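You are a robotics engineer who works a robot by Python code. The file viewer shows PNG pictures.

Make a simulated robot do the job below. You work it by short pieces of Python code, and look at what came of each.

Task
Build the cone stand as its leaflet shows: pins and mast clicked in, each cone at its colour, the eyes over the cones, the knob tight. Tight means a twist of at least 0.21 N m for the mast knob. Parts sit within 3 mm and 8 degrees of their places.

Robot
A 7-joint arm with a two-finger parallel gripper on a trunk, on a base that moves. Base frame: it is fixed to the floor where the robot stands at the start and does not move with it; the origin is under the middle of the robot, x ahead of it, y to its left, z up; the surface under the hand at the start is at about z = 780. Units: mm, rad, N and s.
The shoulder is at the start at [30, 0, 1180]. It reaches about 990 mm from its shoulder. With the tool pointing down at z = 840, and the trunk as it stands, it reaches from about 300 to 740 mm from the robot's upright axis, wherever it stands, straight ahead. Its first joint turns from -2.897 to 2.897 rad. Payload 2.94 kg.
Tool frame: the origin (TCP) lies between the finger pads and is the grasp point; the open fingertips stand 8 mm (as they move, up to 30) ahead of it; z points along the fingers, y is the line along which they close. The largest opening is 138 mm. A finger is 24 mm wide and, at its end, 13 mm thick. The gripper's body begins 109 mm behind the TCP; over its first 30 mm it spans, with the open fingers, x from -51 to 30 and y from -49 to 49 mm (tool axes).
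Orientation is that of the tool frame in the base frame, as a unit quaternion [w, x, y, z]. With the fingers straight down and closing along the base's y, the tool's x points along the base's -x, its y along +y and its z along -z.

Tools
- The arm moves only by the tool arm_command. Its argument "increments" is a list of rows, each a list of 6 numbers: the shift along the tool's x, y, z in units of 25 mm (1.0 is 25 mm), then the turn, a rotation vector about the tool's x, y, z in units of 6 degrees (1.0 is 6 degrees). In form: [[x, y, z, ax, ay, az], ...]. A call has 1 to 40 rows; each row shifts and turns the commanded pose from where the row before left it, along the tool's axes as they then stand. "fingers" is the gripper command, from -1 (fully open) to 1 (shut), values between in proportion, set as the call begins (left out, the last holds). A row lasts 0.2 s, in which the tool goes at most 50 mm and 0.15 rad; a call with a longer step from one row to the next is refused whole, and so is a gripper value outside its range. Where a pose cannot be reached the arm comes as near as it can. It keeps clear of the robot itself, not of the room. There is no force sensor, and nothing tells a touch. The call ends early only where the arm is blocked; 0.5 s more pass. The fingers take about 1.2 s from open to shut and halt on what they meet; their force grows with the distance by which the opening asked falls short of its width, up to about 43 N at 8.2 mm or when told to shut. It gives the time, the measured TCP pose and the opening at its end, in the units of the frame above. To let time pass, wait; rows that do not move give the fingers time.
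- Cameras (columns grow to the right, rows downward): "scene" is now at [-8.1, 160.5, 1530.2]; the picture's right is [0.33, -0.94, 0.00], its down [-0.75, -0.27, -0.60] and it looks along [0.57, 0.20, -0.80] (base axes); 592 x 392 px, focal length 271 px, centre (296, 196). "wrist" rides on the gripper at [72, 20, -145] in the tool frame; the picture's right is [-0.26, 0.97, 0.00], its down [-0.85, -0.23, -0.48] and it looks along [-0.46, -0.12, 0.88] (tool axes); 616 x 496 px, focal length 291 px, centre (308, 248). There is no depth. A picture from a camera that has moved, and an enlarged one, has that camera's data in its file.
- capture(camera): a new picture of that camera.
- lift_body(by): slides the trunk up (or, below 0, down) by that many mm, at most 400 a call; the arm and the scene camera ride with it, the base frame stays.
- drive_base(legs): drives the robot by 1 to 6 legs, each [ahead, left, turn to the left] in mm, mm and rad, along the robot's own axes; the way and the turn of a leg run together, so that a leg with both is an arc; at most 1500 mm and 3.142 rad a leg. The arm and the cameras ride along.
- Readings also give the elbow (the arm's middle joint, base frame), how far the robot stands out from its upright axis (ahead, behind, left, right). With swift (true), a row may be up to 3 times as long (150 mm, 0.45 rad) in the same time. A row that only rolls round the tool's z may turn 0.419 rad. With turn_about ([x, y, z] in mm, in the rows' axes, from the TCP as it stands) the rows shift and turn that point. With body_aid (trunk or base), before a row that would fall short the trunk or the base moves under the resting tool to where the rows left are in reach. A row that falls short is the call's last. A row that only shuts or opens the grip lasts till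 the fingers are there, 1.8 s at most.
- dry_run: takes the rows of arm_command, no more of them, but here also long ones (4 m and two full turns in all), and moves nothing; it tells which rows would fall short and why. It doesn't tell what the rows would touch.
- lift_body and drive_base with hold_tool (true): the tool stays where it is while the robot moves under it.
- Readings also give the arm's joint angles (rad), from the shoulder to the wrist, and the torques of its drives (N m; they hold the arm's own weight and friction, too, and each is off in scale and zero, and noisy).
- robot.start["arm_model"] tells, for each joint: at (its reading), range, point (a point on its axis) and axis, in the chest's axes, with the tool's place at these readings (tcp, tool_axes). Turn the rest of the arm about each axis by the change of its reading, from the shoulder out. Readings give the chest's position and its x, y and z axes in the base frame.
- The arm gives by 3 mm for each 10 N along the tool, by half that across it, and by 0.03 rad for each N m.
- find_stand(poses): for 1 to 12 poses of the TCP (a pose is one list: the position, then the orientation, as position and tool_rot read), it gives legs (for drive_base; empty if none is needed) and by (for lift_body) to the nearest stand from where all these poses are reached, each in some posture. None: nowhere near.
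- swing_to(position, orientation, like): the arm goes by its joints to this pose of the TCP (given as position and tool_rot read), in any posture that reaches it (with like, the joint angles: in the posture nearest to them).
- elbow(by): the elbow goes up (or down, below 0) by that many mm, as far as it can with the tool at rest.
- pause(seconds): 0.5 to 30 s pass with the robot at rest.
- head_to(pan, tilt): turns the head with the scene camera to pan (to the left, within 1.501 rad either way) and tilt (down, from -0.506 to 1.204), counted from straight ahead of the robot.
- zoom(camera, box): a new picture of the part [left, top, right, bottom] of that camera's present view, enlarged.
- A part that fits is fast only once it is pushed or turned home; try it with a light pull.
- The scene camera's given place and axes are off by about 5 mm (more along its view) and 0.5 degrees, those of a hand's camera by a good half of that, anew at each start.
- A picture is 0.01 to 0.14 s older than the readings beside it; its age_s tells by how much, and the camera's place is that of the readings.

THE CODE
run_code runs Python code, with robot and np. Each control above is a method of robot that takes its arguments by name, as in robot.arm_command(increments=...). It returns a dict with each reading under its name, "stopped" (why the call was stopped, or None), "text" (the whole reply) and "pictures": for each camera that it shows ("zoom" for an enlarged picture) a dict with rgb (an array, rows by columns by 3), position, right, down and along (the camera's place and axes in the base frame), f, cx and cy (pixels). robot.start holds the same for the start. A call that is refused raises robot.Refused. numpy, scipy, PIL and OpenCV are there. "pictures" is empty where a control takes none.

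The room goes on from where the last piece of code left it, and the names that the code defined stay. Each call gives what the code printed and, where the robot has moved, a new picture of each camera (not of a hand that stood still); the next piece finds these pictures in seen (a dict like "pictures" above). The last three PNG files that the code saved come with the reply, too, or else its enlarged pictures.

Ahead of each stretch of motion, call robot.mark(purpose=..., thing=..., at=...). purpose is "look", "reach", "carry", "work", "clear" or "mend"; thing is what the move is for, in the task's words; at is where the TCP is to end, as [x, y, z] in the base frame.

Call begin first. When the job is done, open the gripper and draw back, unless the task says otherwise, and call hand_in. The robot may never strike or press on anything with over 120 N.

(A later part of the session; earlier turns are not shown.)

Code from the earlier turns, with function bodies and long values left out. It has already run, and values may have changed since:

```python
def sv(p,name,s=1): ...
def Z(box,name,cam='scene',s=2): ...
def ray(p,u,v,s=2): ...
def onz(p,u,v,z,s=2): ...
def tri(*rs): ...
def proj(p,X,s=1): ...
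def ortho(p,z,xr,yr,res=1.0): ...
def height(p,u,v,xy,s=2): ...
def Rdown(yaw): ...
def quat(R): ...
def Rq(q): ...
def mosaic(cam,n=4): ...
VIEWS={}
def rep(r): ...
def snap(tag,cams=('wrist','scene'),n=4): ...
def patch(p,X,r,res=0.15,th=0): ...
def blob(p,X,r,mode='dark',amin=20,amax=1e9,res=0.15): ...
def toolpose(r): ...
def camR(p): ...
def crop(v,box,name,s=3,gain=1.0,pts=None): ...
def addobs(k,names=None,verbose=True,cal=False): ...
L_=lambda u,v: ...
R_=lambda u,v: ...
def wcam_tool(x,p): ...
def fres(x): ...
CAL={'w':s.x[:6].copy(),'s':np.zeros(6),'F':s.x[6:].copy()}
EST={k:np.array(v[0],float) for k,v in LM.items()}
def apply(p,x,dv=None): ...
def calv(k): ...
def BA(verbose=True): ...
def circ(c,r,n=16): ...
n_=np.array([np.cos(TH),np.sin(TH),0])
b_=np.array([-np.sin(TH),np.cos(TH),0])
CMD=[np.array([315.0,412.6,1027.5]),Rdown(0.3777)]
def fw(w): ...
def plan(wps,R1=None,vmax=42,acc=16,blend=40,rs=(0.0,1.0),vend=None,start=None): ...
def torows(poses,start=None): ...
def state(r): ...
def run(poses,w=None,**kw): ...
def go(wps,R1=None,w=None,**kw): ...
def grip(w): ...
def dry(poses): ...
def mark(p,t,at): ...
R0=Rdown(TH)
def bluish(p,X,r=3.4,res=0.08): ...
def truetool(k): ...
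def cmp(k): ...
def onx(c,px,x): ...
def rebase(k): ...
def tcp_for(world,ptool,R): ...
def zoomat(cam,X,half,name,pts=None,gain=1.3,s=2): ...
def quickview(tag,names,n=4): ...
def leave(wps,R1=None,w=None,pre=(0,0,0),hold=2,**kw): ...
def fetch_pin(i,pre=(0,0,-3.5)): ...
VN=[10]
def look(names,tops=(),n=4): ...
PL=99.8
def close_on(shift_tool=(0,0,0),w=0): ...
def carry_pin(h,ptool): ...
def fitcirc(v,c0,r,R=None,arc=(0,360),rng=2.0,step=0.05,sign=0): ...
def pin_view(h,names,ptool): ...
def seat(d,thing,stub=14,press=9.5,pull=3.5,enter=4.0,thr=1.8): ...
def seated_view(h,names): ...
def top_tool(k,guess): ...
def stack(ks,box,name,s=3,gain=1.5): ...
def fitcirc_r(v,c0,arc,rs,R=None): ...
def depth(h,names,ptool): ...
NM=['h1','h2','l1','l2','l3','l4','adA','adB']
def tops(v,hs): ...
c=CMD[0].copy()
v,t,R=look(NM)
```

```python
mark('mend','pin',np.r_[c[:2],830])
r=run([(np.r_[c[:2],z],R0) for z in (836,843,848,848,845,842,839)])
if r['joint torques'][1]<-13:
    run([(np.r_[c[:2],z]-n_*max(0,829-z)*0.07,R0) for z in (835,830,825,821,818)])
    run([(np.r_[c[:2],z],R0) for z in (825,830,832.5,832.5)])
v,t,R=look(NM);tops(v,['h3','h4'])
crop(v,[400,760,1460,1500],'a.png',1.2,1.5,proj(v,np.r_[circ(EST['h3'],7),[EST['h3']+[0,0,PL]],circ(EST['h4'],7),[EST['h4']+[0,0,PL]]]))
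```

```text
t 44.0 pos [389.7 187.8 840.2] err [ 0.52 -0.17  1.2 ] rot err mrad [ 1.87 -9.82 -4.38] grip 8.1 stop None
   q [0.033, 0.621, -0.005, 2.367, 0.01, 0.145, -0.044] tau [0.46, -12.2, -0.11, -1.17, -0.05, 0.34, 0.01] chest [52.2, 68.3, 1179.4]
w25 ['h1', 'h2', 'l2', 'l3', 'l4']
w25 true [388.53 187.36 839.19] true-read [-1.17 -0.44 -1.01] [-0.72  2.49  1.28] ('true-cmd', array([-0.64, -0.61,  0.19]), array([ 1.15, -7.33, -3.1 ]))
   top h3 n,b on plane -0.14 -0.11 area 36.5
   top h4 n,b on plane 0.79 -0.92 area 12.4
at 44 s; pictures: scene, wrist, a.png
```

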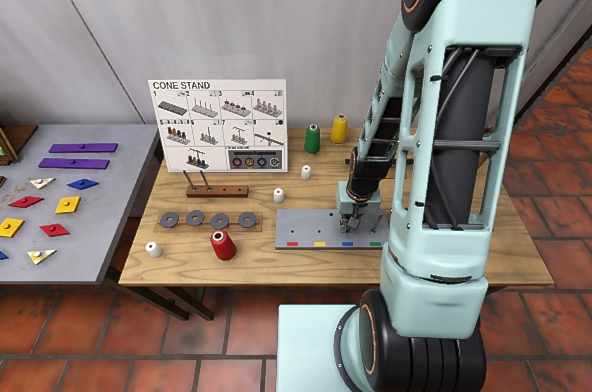

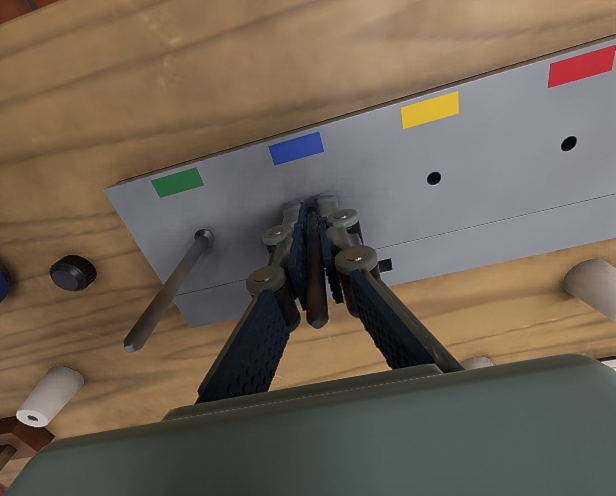

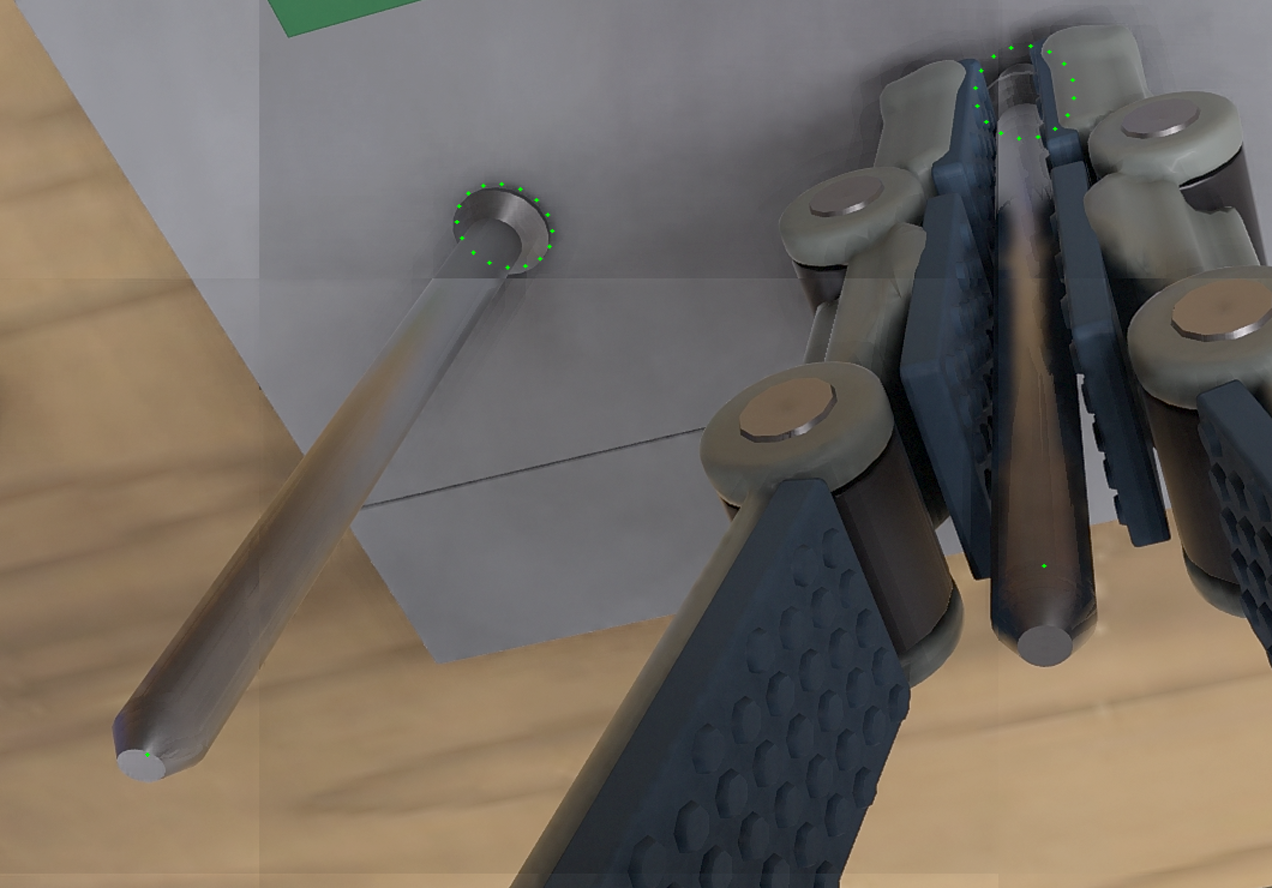

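```python
mark('work','pin',np.r_[c[:2],830])
run([(np.r_[c[:2],z]-n_*max(0,829-z)*0.07,R0) for z in (835,830,825,821,818)])
run([(np.r_[c[:2],z],R0) for z in (825,830,832.5,832.5)])
v,t,R=look(NM);tops(v,['h3','h4'])
crop(v,[400,760,1460,1500],'a.png',1.2,1.5,proj(v,np.r_[circ(EST['h3'],7),[EST['h3']+[0,0,PL]],circ(EST['h4'],7),[EST['h4']+[0,0,PL]]]))
```

```text
t 45.3 pos [389.4 187.6 829.7] err [ 0.94 -0.08 11.7 ] rot err mrad [  4.21 -11.41  -6.35] grip 8.1 stop None
   q [0.035, 0.658, -0.005, 2.358, 0.01, 0.115, -0.044] tau [0.82, -2.63, 0.23, 1.17, -0.1, 0.29, 0.02] chest [50.5, 68.3, 1180.6]
t 46.1 pos [389.6 187.7 829.8] err [ 0.42 -0.27 -2.7 ] rot err mrad [ 3.46 -7.48 -4.38] grip 8.1 stop None
   q [0.035, 0.651, -0.005, 2.361, 0.01, 0.122, -0.044] tau [0.57, -17.49, -0.02, -1.03, -0.08, 0.85, 0.01] chest [53.5, 69.0, 1179.7]
w26 ['h1', 'h2', 'l2', 'l3', 'l4']
w26 true [388.81 187.43 829.  ] true-read [-0.79 -0.27 -0.8 ] [-2.54  1.78  1.51] ('true-cmd', array([-0.37, -0.53, -3.5 ]), array([ 0.92, -5.7 , -2.86]))
   top h3 n,b on plane -0.18 0.16 area 13.6
   top h4 n,b on plane 1.01 -0.93 area 13.0
at 46 s; pictures: scene, wrist, a.png
```

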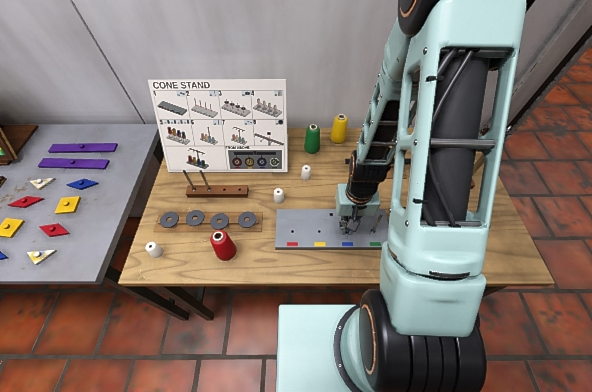

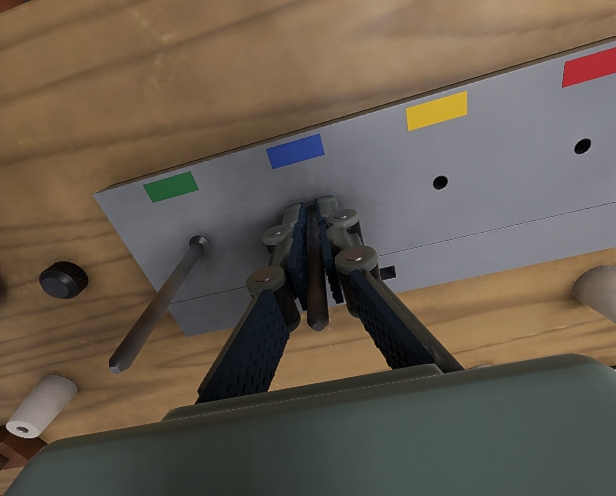

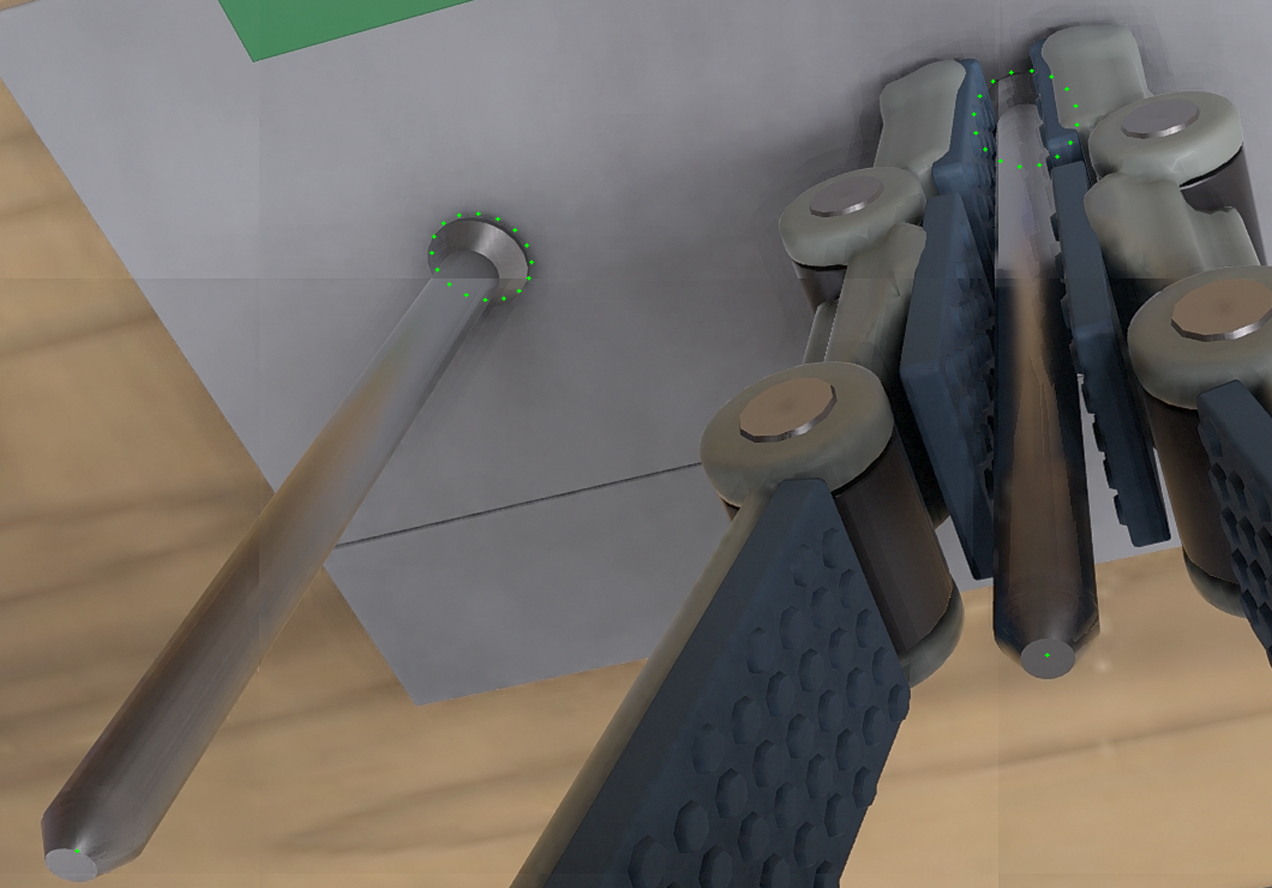

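```python
tgt=np.r_[EST['h4'][:2]+[0.4,0.5],834.0]
mark('mend','pin',tgt)
leave([np.r_[CMD[0][:2],955],np.r_[tgt[:2],955],tgt],R0,w=22,pre=(0,0,-2.5),hold=2,blend=[22,22],vend=11)
NM4=['h2','h1','sq','l2','l3','l4','adC']
v,t,R=look(NM4);tops(v,['h3','h4']);print('hand-hole',t-EST['h4'])
cc,sc=fitcirc(v,EST['h4'],7,R0,arc=(-115,125),rng=1.5,step=0.03);print(cc-EST['h4'])
crop(v,[1100,740,2300,1440],'a.png',1.1,1.5,proj(v,np.r_[circ(EST['h3'],7),[EST['h3']+[0,0,PL]],circ(EST['h4'],7),[EST['h4']+[0,0,PL]]]))
```

```text
t 49.1 pos [420.  114.1 834.4] err [1.39 0.65 0.4 ] rot err mrad [-1.96 -0.37 -6.35] grip 21.6 stop None
   q [0.262, 0.651, -0.016, 2.313, 0.042, 0.182, -0.311] tau [0.51, -15.34, 0.25, -2.5, -0.03, -0.18, 0.03] chest [52.9, 69.2, 1179.6]
w27 ['h2', 'l3', 'l4', 'adC']
w27 true [420.07 112.91 834.31] true-read [ 0.07 -1.19 -0.09] [0.08 3.84 3.39] ('true-cmd', array([ 1.46, -0.54,  0.31]), array([-1.9 ,  3.46, -2.96]))
   top h3 n,b on plane 0.0 0.07 area 11.7
   top h4 n,b on plane 0.57 0.03 area 14.6
hand-hole [ 1.88 -0.05 37.05]
[ 0.65 -0.02  0.  ]
at 49 s; pictures: scene, wrist, a.png
```

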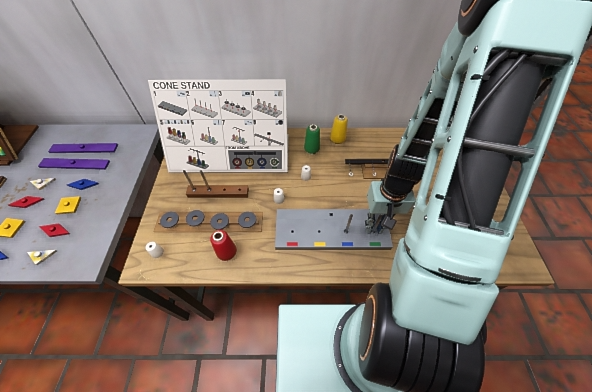

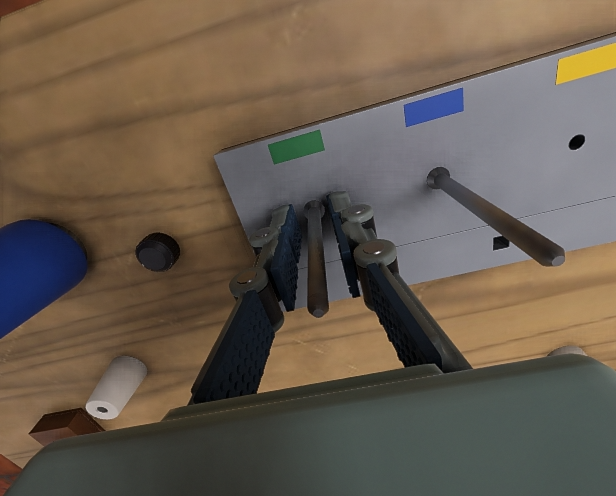

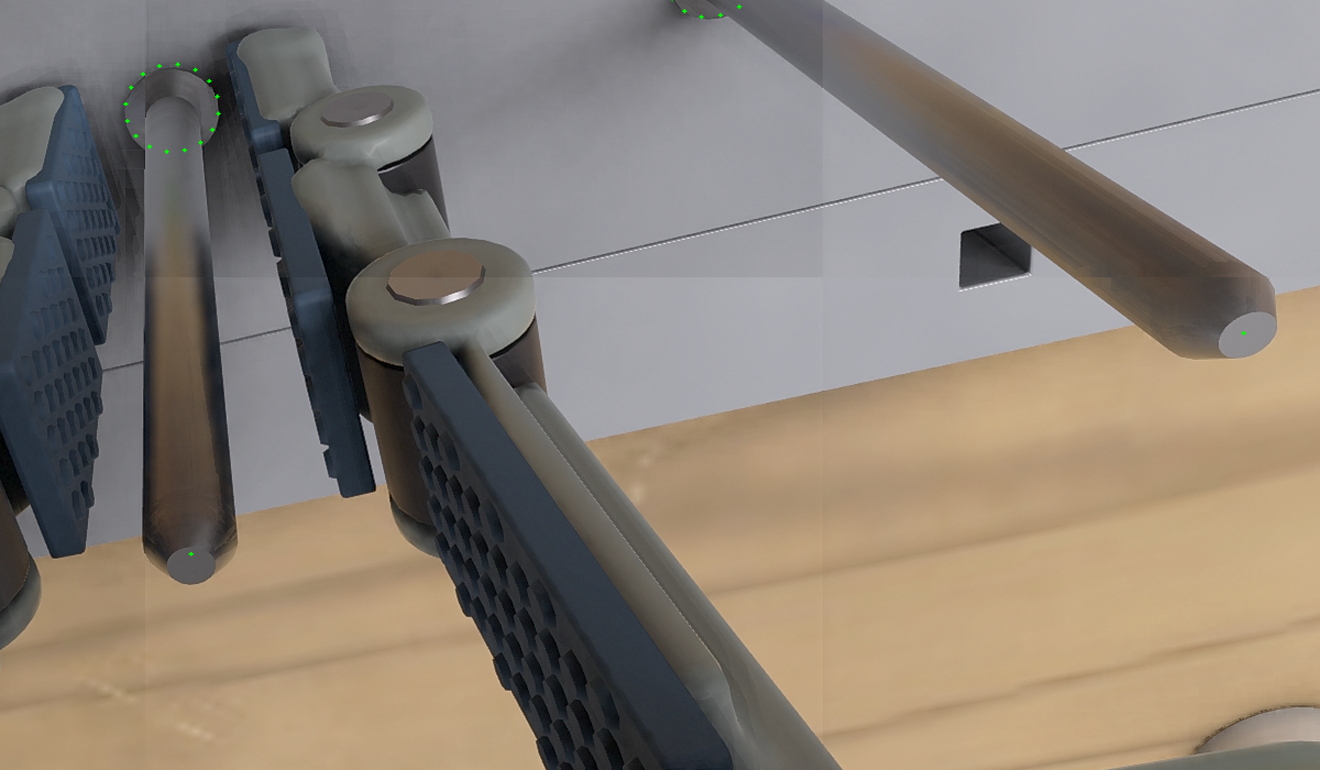

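```python
close_on((0.8,0.7,0))
c=CMD[0].copy();mark('work','pin',np.r_[c[:2],830])
run([(np.r_[c[:2],z]-n_*max(0,831-z)*0.07,R0) for z in (830,826,822,818.5)])
v,t,R=look(NM4);tops(v,['h3','h4']);print('hand-hole',t-EST['h4'])
crop(v,[1100,740,2300,1440],'a.png',1.1,1.5,proj(v,np.r_[circ(EST['h3'],7),[EST['h3']+[0,0,PL]],circ(EST['h4'],7),[EST['h4']+[0,0,PL]]]))
```

```text
t 50.0 pos [417.9 113.6 834.8] err [ 0.29 -0.21  0.8 ] rot err mrad [-1.96 -0.37 -6.35] grip 8.1 stop None
   q [0.257, 0.649, -0.019, 2.316, 0.042, 0.176, -0.307] tau [-0.16, -14.86, 0.42, -2.29, -0.01, 0.01, 0.05] chest [52.9, 69.1, 1179.6]
t 51.1 pos [417.9 113.5 830.4] err [ 1.11  0.01 11.9 ] rot err mrad [ 1.5  -7.86 -4.38] grip 8.1 stop None
   q [0.264, 0.668, -0.014, 2.314, 0.042, 0.154, -0.311] tau [0.58, -3.44, 0.27, 0.83, -0.14, 0.06, -0.02] chest [51.1, 69.0, 1180.0]
w28 ['h2', 'l3', 'l4', 'adC']
w28 true [418.07 113.02 829.14] true-read [ 0.17 -0.48 -1.26] [-3.06  2.43  1.36] ('true-cmd', array([ 1.27, -0.47, 10.64]), array([-1.56, -5.43, -3.02]))
   top h3 n,b on plane -0.18 0.01 area 11.7
   top h4 n,b on plane -0.45 0.49 area 14.0
hand-hole [-0.1   0.05 31.9 ]
at 51 s; pictures: scene, wrist, a.png
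```

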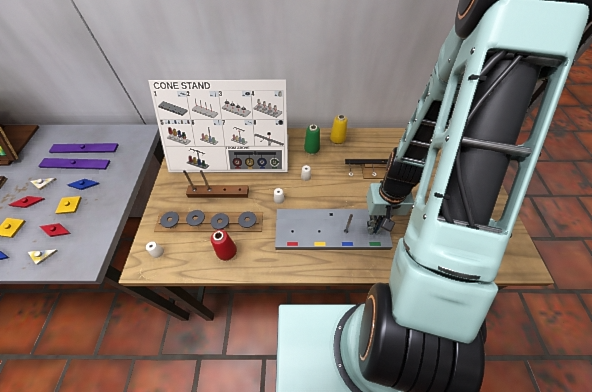

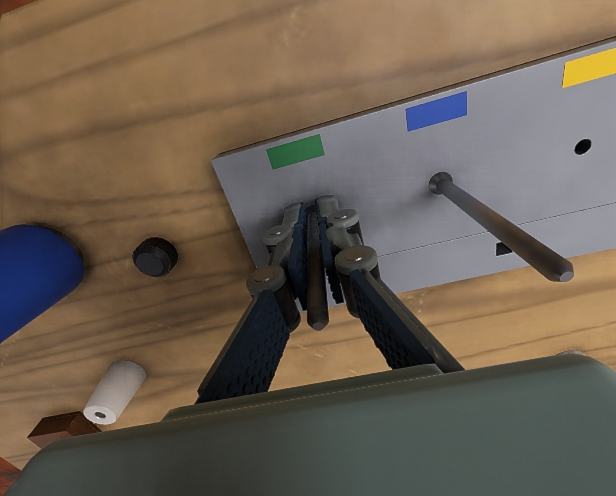

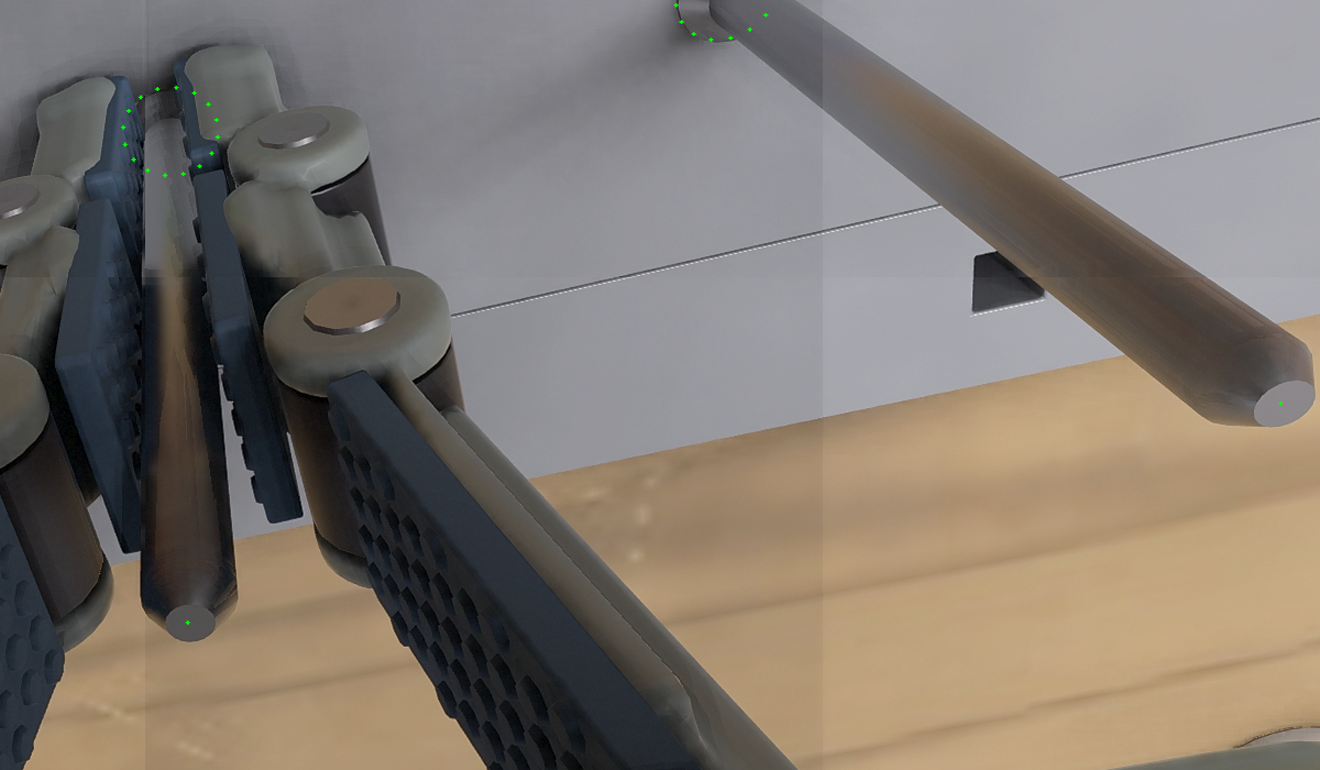

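```python
for zs in ((825,830,832.3),(833.6,833.6),(834.9,834.9),(836.2,836.2)):
    run([(np.r_[c[:2],z],R0) for z in zs])
    v,t,R=look(NM4);tops(v,['h4']);print('hand-hole',t-EST['h4'])
    if t[2]-EST['h4'][2]>32.9: print('moved');break
crop(v,[1100,740,2300,1440],'a.png',1.1,1.5,proj(v,np.r_[circ(EST['h3'],7),[EST['h3']+[0,0,PL]],circ(EST['h4'],7),[EST['h4']+[0,0,PL]]]))
```

```text
t 51.9 pos [418.2 113.4 830.5] err [ 0.59 -0.41 -1.8 ] rot err mrad [-1.59 -2.34 -6.35] grip 8.1 stop None
   q [0.265, 0.661, -0.014, 2.318, 0.04, 0.161, -0.311] tau [0.67, -17.69, -0.06, -1.27, -0.11, 0.97, 0.04] chest [52.3, 70.0, 1178.9]
w29 ['h2', 'l3', 'l4', 'adC']
w29 true [418.26 113.02 829.12] true-read [ 0.06 -0.38 -1.38] [0.13 2.24 4.17] ('true-cmd', array([ 0.65, -0.79, -3.18]), array([-1.46, -0.11, -2.18]))
   top h4 n,b on plane 0.26 0.23 area 13.7
hand-hole [ 0.09  0.02 31.85]
t 52.4 pos [418.1 113.4 830.9] err [ 0.49 -0.41 -2.7 ] rot err mrad [-1.96 -0.37 -6.35] grip 8.1 stop None
   q [0.265, 0.661, -0.014, 2.318, 0.04, 0.161, -0.311] tau [0.3, -17.53, -0.19, -1.39, -0.1, 0.87, 0.0] chest [52.3, 70.0, 1179.3]
w30 ['h2', 'l3', 'l4', 'adC']
w30 true [418.25 113.05 829.31] true-read [ 0.15 -0.35 -1.59] [0.6  0.9  3.94] ('true-cmd', array([ 0.64, -0.76, -4.29]), array([-1.37,  0.52, -2.41]))
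   top h4 n,b on plane 0.29 0.25 area 13.7
hand-hole [ 0.1   0.02 32.  ]
t 52.9 pos [419.5 113.9 831.3] err [ 1.89  0.09 -3.6 ] rot err mrad [-3.93 -0.75 -6.35] grip 8.1 stop None
   q [0.258, 0.66, -0.017, 2.32, 0.04, 0.161, -0.307] tau [-0.29, -17.74, 0.25, -1.08, -0.01, 0.99, 0.05] chest [52.4, 69.9, 1179.4]
w31 ['h2', 'l3', 'adC']
w31 true [418.17 113.13 829.77] true-read [-1.33 -0.77 -1.53] [1.92 1.5  3.38] ('true-cmd', array([ 0.56, -0.68, -5.13]), array([-2.01,  0.75, -2.96]))
   top h4 n,b on plane 0.49 0.41 area 14.0
hand-hole [ 0.08  0.06 32.36]
t 53.4 pos [418.8 114.2 833. ] err [ 1.19  0.39 -3.2 ] rot err mrad [-5.14 -5.05 -4.38] grip 8.1 stop None
   q [0.258, 0.656, -0.017, 2.32, 0.04, 0.162, -0.305] tau [-0.02, -17.7, 0.5, -1.1, -0.03, 1.07, 0.01] chest [52.3, 69.9, 1179.4]
w32 ['h2', 'l3', 'l4', 'adC']
w32 true [418.11 113.27 831.19] true-read [-0.69 -0.93 -1.81] [1.41 4.89 0.93] ('true-cmd', array([ 0.5 , -0.54, -5.01]), array([-3.74, -0.16, -3.45]))
   top h4 n,b on plane 1.6 0.54 area 14.2
hand-hole [ 0.01  0.18 33.77]
moved
at 53 s; pictures: scene, wrist, a.png
```

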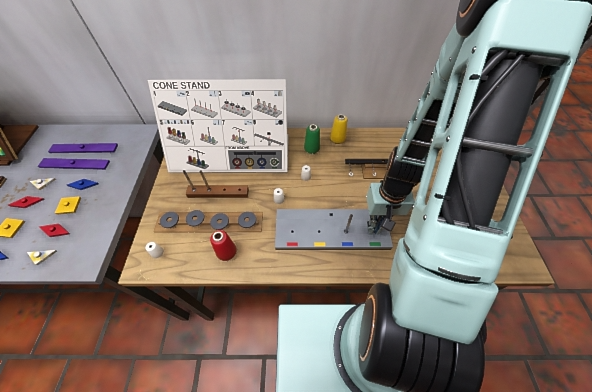

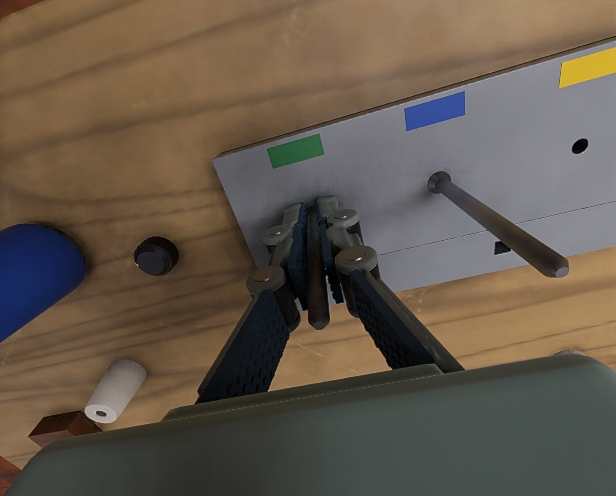

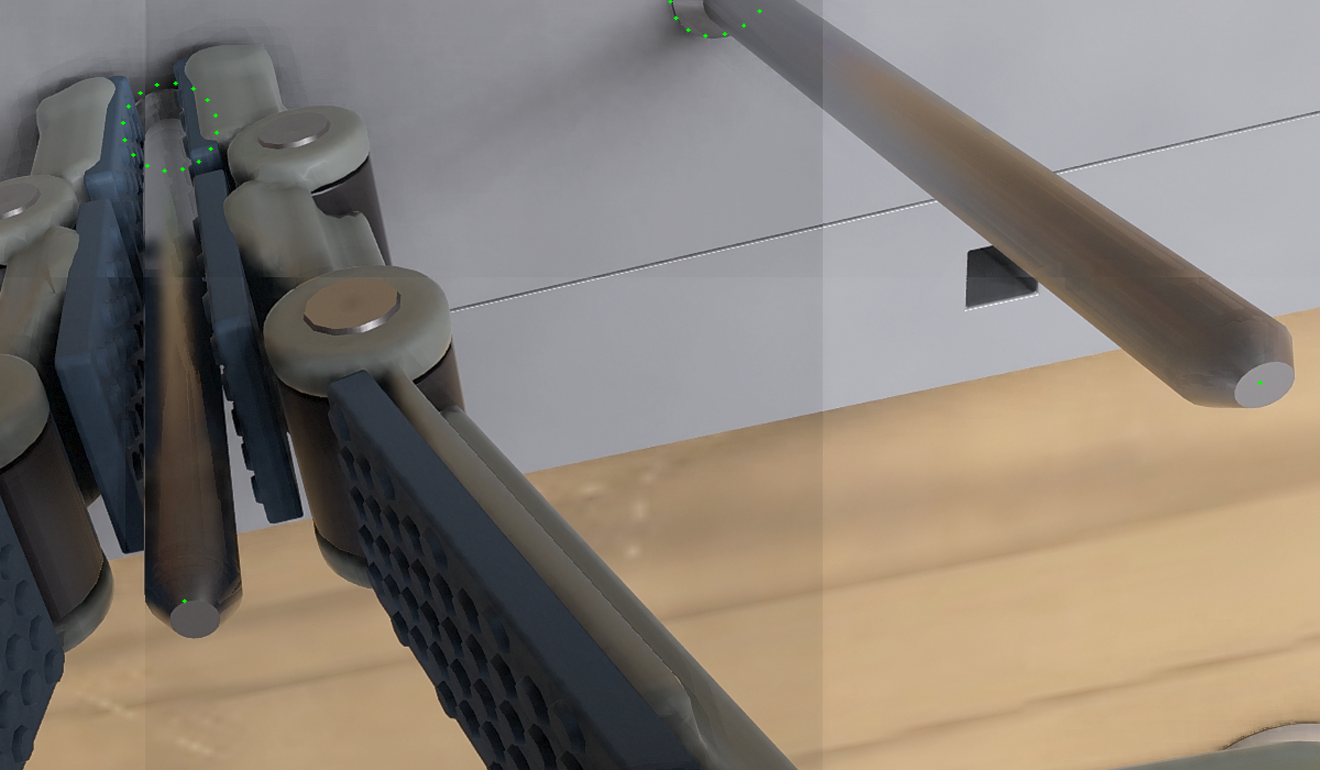

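```python
c=c-n_*0.4
mark('mend','pin',np.r_[c[:2],830])
r=run([(np.r_[c[:2],z],R0) for z in (841,846,848.5,848.5,845,842,839.5)])
if r['joint torques'][1]<-11.5 and r['position'][2]<842:
    mark('work','pin',np.r_[c[:2],830])
    run([(np.r_[c[:2],z]-n_*max(0,829-z)*0.07,R0) for z in (835,830,825,821,818)])
    run([(np.r_[c[:2],z],R0) for z in (825,829,831.2)])
v,t,R=look(NM4);tops(v,['h3','h4']);print('hand-hole',t-EST['h4'])
crop(v,[1100,740,2300,1440],'a.png',1.1,1.5,proj(v,np.r_[circ(EST['h3'],7),[EST['h3']+[0,0,PL]],circ(EST['h4'],7),[EST['h4']+[0,0,PL]]]))
```

```text
t 55.0 pos [416.  112.5 844.3] err [-1.24 -1.16  4.8 ] rot err mrad [-2.71  3.55 -6.35] grip 8.1 stop None
   q [0.262, 0.621, -0.017, 2.327, 0.038, 0.195, -0.307] tau [0.15, -9.64, -0.03, -2.07, -0.11, -0.29, 0.05] chest [51.7, 68.0, 1180.2]
w33 ['h2', 'l2', 'l3', 'l4', 'adC']
w33 true [416.19 112.67 843.17] true-read [ 0.19  0.17 -1.13] [ 1.46 -1.8   3.54] ('true-cmd', array([-1.04, -1.  ,  3.67]), array([-1.26,  1.76, -2.81]))
   top h3 n,b on plane -0.16 0.01 area 11.7
   top h4 n,b on plane 0.24 0.06 area 37.7
hand-hole [-1.9  -0.43 45.67]
at 55 s; pictures: scene, wrist, a.png
```

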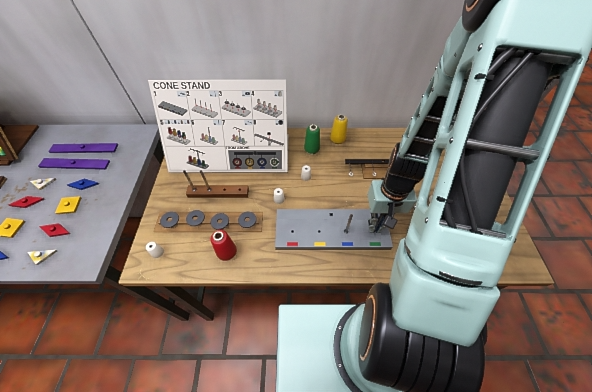

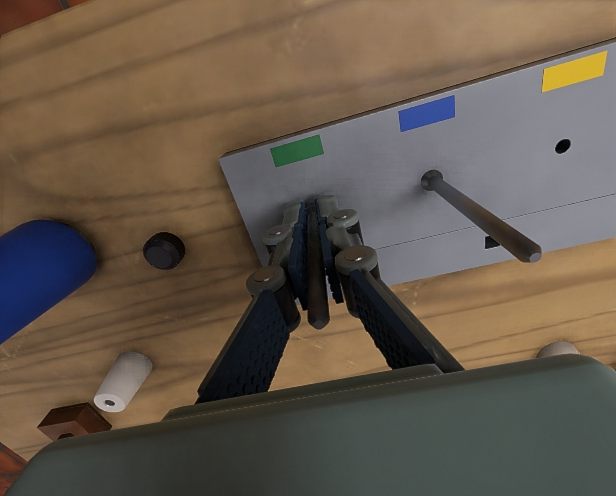

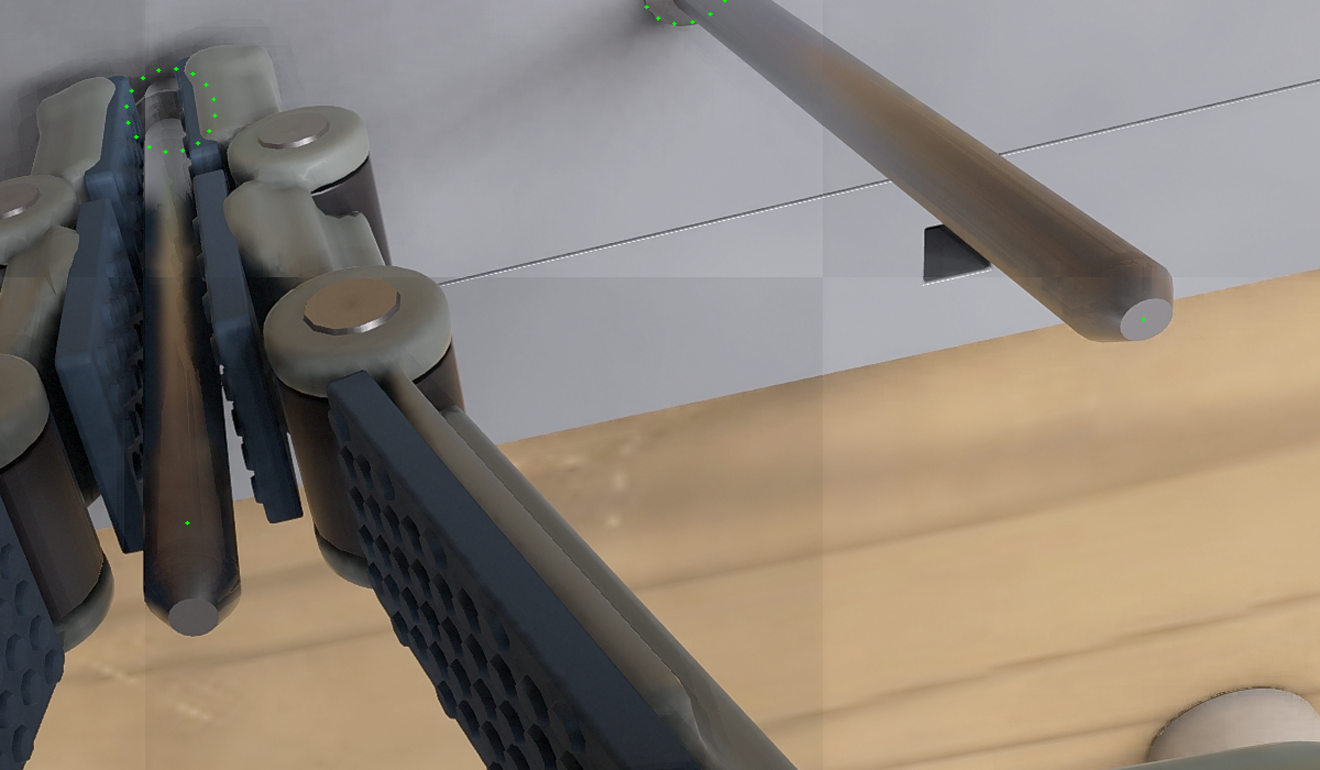

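```python
c0=c.copy();c=c+[1.7,0.5,0]
mark('mend','pin',np.r_[c[:2],830])
r=run([(np.r_[c0[:2],845],R0),(np.r_[c[:2],845.5],R0),(np.r_[c[:2],845],R0),(np.r_[c[:2],842.5],R0),(np.r_[c[:2],839.5],R0)])
if r['joint torques'][1]<-11.5 and r['position'][2]<842:
    mark('work','pin',np.r_[c[:2],830])
    run([(np.r_[c[:2],z]-n_*max(0,829-z)*0.07,R0) for z in (835,830,825,821,818)])
    run([(np.r_[c[:2],z],R0) for z in (825,829,831.2)])
v,t,R=look(NM4);tops(v,['h3','h4']);print('hand-hole',t-EST['h4'])
crop(v,[1100,740,2300,1440],'a.png',1.1,1.5,proj(v,np.r_[circ(EST['h3'],7),[EST['h3']+[0,0,PL]],circ(EST['h4'],7),[EST['h4']+[0,0,PL]]]))
```

```text
t 56.3 pos [419.1 114.8 840.9] err [0.16 0.64 1.4 ] rot err mrad [-4.3   1.22 -6.35] grip 8.1 stop None
   q [0.26, 0.634, -0.017, 2.32, 0.038, 0.19, -0.305] tau [-0.12, -14.95, 0.09, -2.79, -0.08, -0.06, 0.05] chest [51.8, 68.5, 1180.9]
t 57.5 pos [417.6 112.4 829.8] err [-0.62 -1.48 11.8 ] rot err mrad [-3.55 -2.71 -4.38] grip 8.1 stop None
   q [0.264, 0.67, -0.014, 2.311, 0.038, 0.159, -0.307] tau [0.87, -2.82, 0.44, -0.17, -0.12, -0.71, -0.02] chest [50.2, 68.7, 1181.3]
t 58.3 pos [417.9 112.5 829.9] err [-1.04 -1.66 -1.3 ] rot err mrad [-2.71  3.55 -6.35] grip 8.1 stop None
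   q [0.264, 0.663, -0.014, 2.313, 0.038, 0.168, -0.305] tau [-0.26, -17.46, 0.34, -3.52, -0.01, -0.15, 0.07] chest [54.0, 67.8, 1179.3]
w34 ['h2', 'l3', 'adC']
w34 true [418.29 113.11 829.27] true-read [ 0.39  0.61 -0.63] [ 0.35 -0.58  3.82] ('true-cmd', array([-0.65, -1.06, -1.93]), array([-2.37,  2.98, -2.52]))
   top h3 n,b on plane 0.14 0.06 area 11.7
   top h4 n,b on plane 0.43 0.09 area 13.5
hand-hole [ 0.24  0.03 31.74]
at 58 s; pictures: scene, wrist, a.png
```

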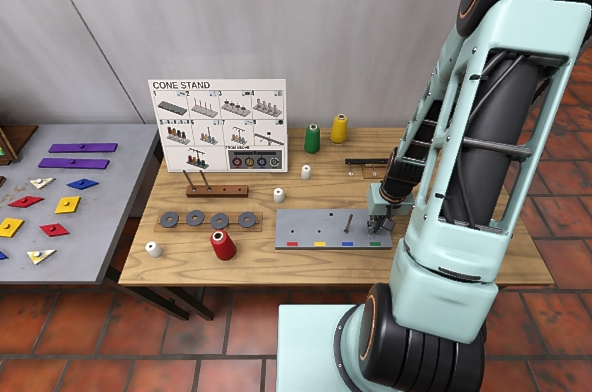

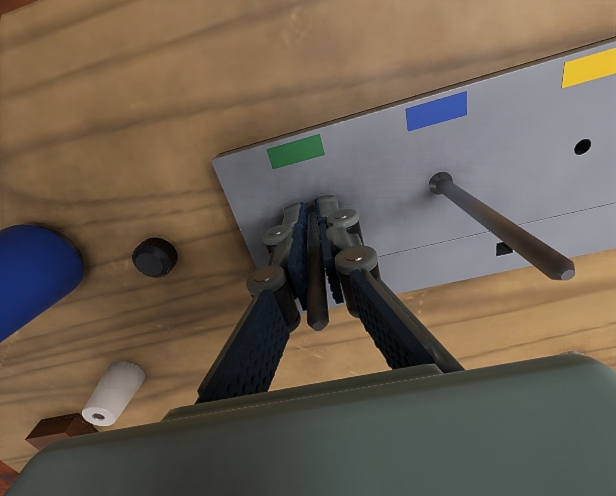

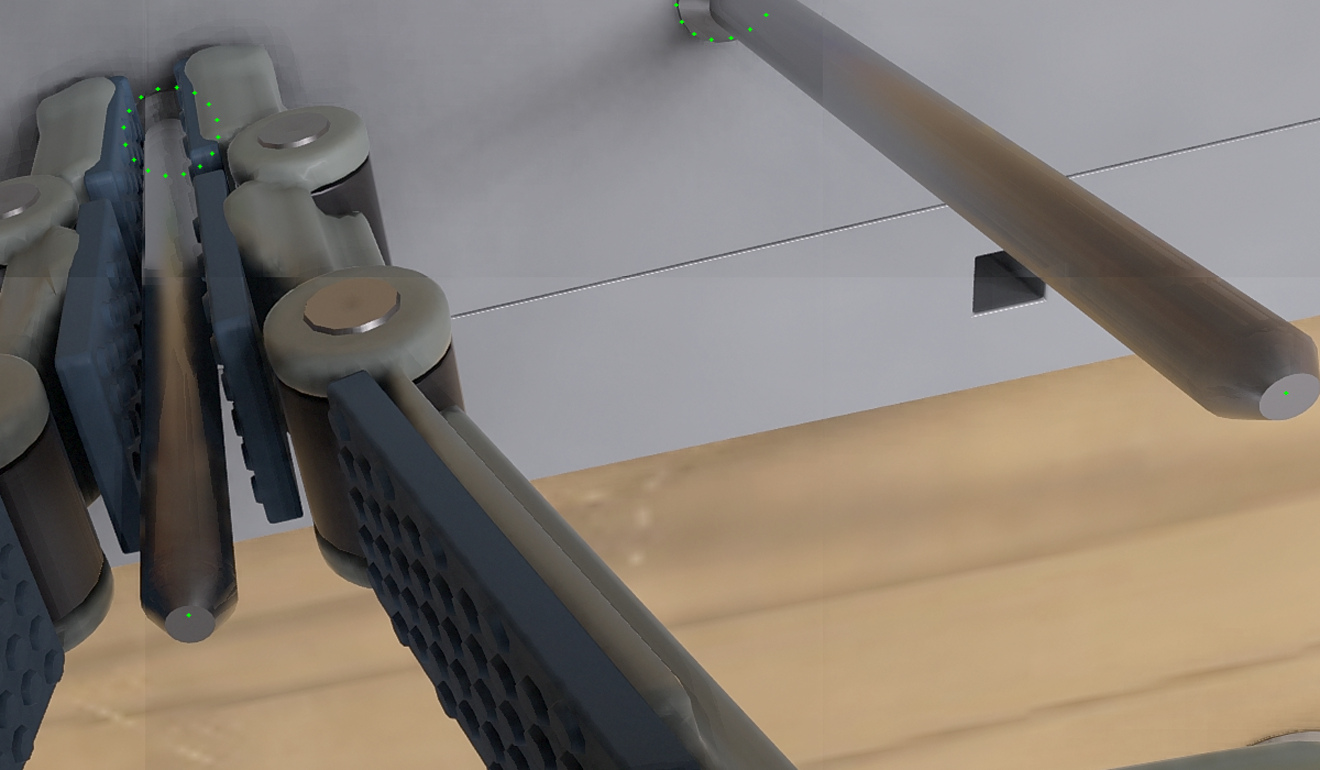

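```python
def fetch_pin(i,pre=(0,0,-2)):
    tgt=np.r_[EST['p%d'%i][:2],832.5]
    mark('reach','pin',tgt)
    leave([np.r_[CMD[0][:2],958],np.r_[tgt[:2],958],tgt],R0,w=22,pre=pre,blend=[26,26],vend=12)
print(EST['p2'],EST['p3'])
fetch_pin(2)
```

```text
[370.08 648.12 899.22] [352.45 696.07 896.89]
t 63.5 pos [370.3 649.1 833. ] err [0.22 0.98 0.5 ] rot err mrad [ 0.75 -3.93 -4.38] grip 21.4 stop None
   q [-0.702, 1.152, 0.045, 1.091, -0.058, 0.899, 0.761] tau [0.5, -25.46, 0.48, -6.52, -0.07, -0.16, -0.02] chest [53.7, 67.9, 1179.8]
at 64 s; pictures: scene, wrist
```

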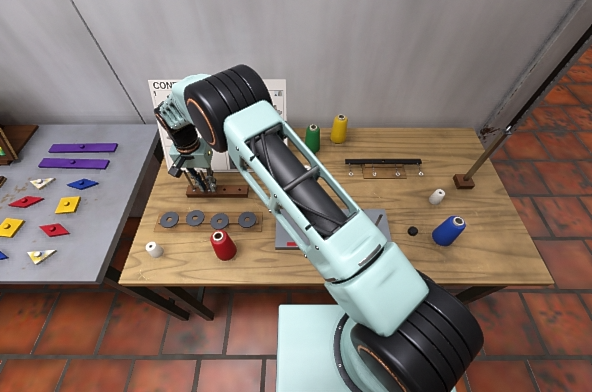

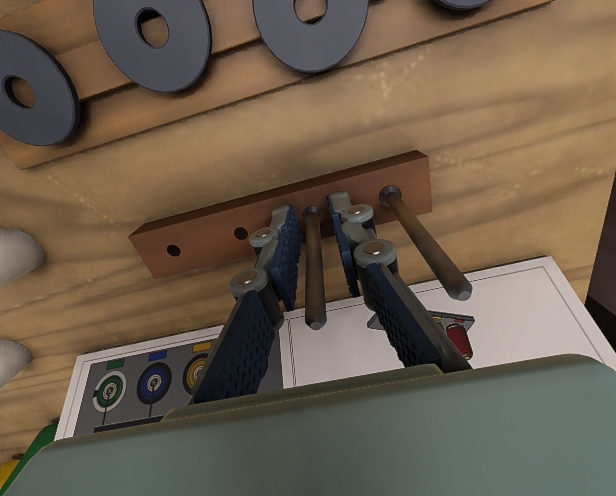

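```python
def tv(k):
    v=VIEWS[k];c=wcam_tool(CAL['w'],v);c['rgb']=v['rgb'];return c
def plain():
    tag=str(VN[0]);VN[0]+=1;snap(tag,('wrist',));return 'w'+tag
def pin_in_hand(k,zc,guess=(0,0),arc=(-115,125)):
    c=tv(k);cc,sc=fitcirc(c,[guess[0],guess[1],zc],7,None,arc=arc,rng=2.5)
    X,a=bluish(c,[cc[0],cc[1],zc-100]);print('collar',cc,sc,'top',X,a)
    crop(c,[1100,760,1460,1400],'a.png',1.6,1.5,proj(c,np.r_[circ(cc,7),[X]]));return cc,X
k=plain();t,R=cmp(k);cc,X=pin_in_hand(k,t[2]-799.2)
v=calv(k);X3,a=bluish(v,[352,694.6,899.2]);print('p3',X3,a);c3,sc=fitcirc(v,[352,694.6,799.2],7,R0,arc=(-60,160));print(c3)
```

```text
w35 true [369.37 648.92 832.32] true-read [-0.93 -0.18 -0.68] [-1.11 -0.52  1.73] ('true-cmd', array([-0.71,  0.79, -0.18]), array([-0.35, -4.45, -2.65]))
collar [-1.   -0.8  33.12] 4.810927 top [ -0.85  -0.79 -66.88] 13.7728
p3 [351.82 695.38 899.2 ] 12.3968
[351.54 695.31 799.2 ]
at 64 s; pictures: a.png
```

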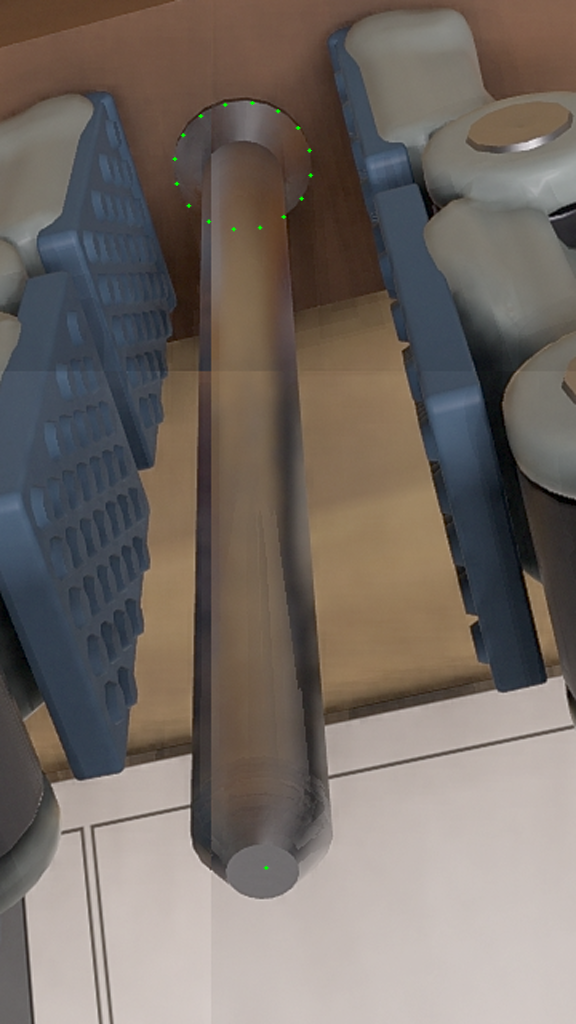

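```python
def carry_pin(h,ptool):
    tgt=tcp_for(EST[h]+[0,0,18.5],ptool,R0)+[0.6,0.4,0]
    mark('carry','pin',tgt-[0,0,18.5])
    go([CMD[0]+[0,0,62],np.r_[tgt[:2],895],tgt],R0,blend=[30,26],vend=10)
def pin_view(h,names,ptool):
    v,t,R=look(names);k='w%d'%(VN[0]-1);c=tv(k)
    g=np.arange(-2,2,0.03);best=None
    X,a=bluish(c,[ptool[0],ptool[1],ptool[2]-100]);print('top',X,a)
    cc=np.array(ptool,float)
    tip=t+R@(cc+[0,0,14]);print('tip-hole',tip-EST[h])
    pts=np.r_[circ(t+R@cc,7,32),circ(EST[h],4.4,32)]
    crop(v,[1190,740,1320,880],'a.png',7,1.8,proj(v,pts))
    zoomat('scene',EST[h]+[0,0,10],10,'b.png',pts)
    return tip-EST[h],v,t,R
close_on((0,-0.8,0))
pt=np.array([-1.0,0.1,33.1])
carry_pin('h2',pt)
d,v,t,R=pin_view('h2',['h1','sq','l1','l2','l3','l4','adA','adB'],pt)
```

```text
t 65.1 pos [369.  647.7 832.5] err [-1.37  0.32  0.  ] rot err mrad [ 0.75 -3.93 -4.38] grip 8.0 stop None
   q [-0.7, 1.15, 0.045, 1.094, -0.058, 0.897, 0.761] tau [0.24, -25.6, 0.41, -6.88, -0.08, -0.14, 0.01] chest [53.7, 67.9, 1179.8]
t 68.5 pos [357.7 263.1 849.9] err [-1.18  1.28  0.83] rot err mrad [ 0.37 -1.96 -2.42] grip 8.0 stop None
   q [-0.18, 0.6, 0.028, 2.351, -0.094, 0.19, 0.298] tau [0.23, -15.25, 0.16, -2.8, -0.01, 0.01, 0.04] chest [53.7, 67.9, 1179.8]
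w36 ['h1', 'l1', 'l2', 'l3', 'l4', 'adA']
w36 true [357.14 260.96 847.78] true-read [-0.56 -2.14 -2.12] [-1.57  1.62  1.09] ('true-cmd', array([-1.75, -0.86, -1.28]), array([-1.2 , -0.35, -1.33]))
top [ -1.09   0.03 -66.9 ] 13.971200000000001
tip-hole [-1.11 -0.52  3.24]
at 69 s; pictures: scene, wrist, a.png, b.png
```

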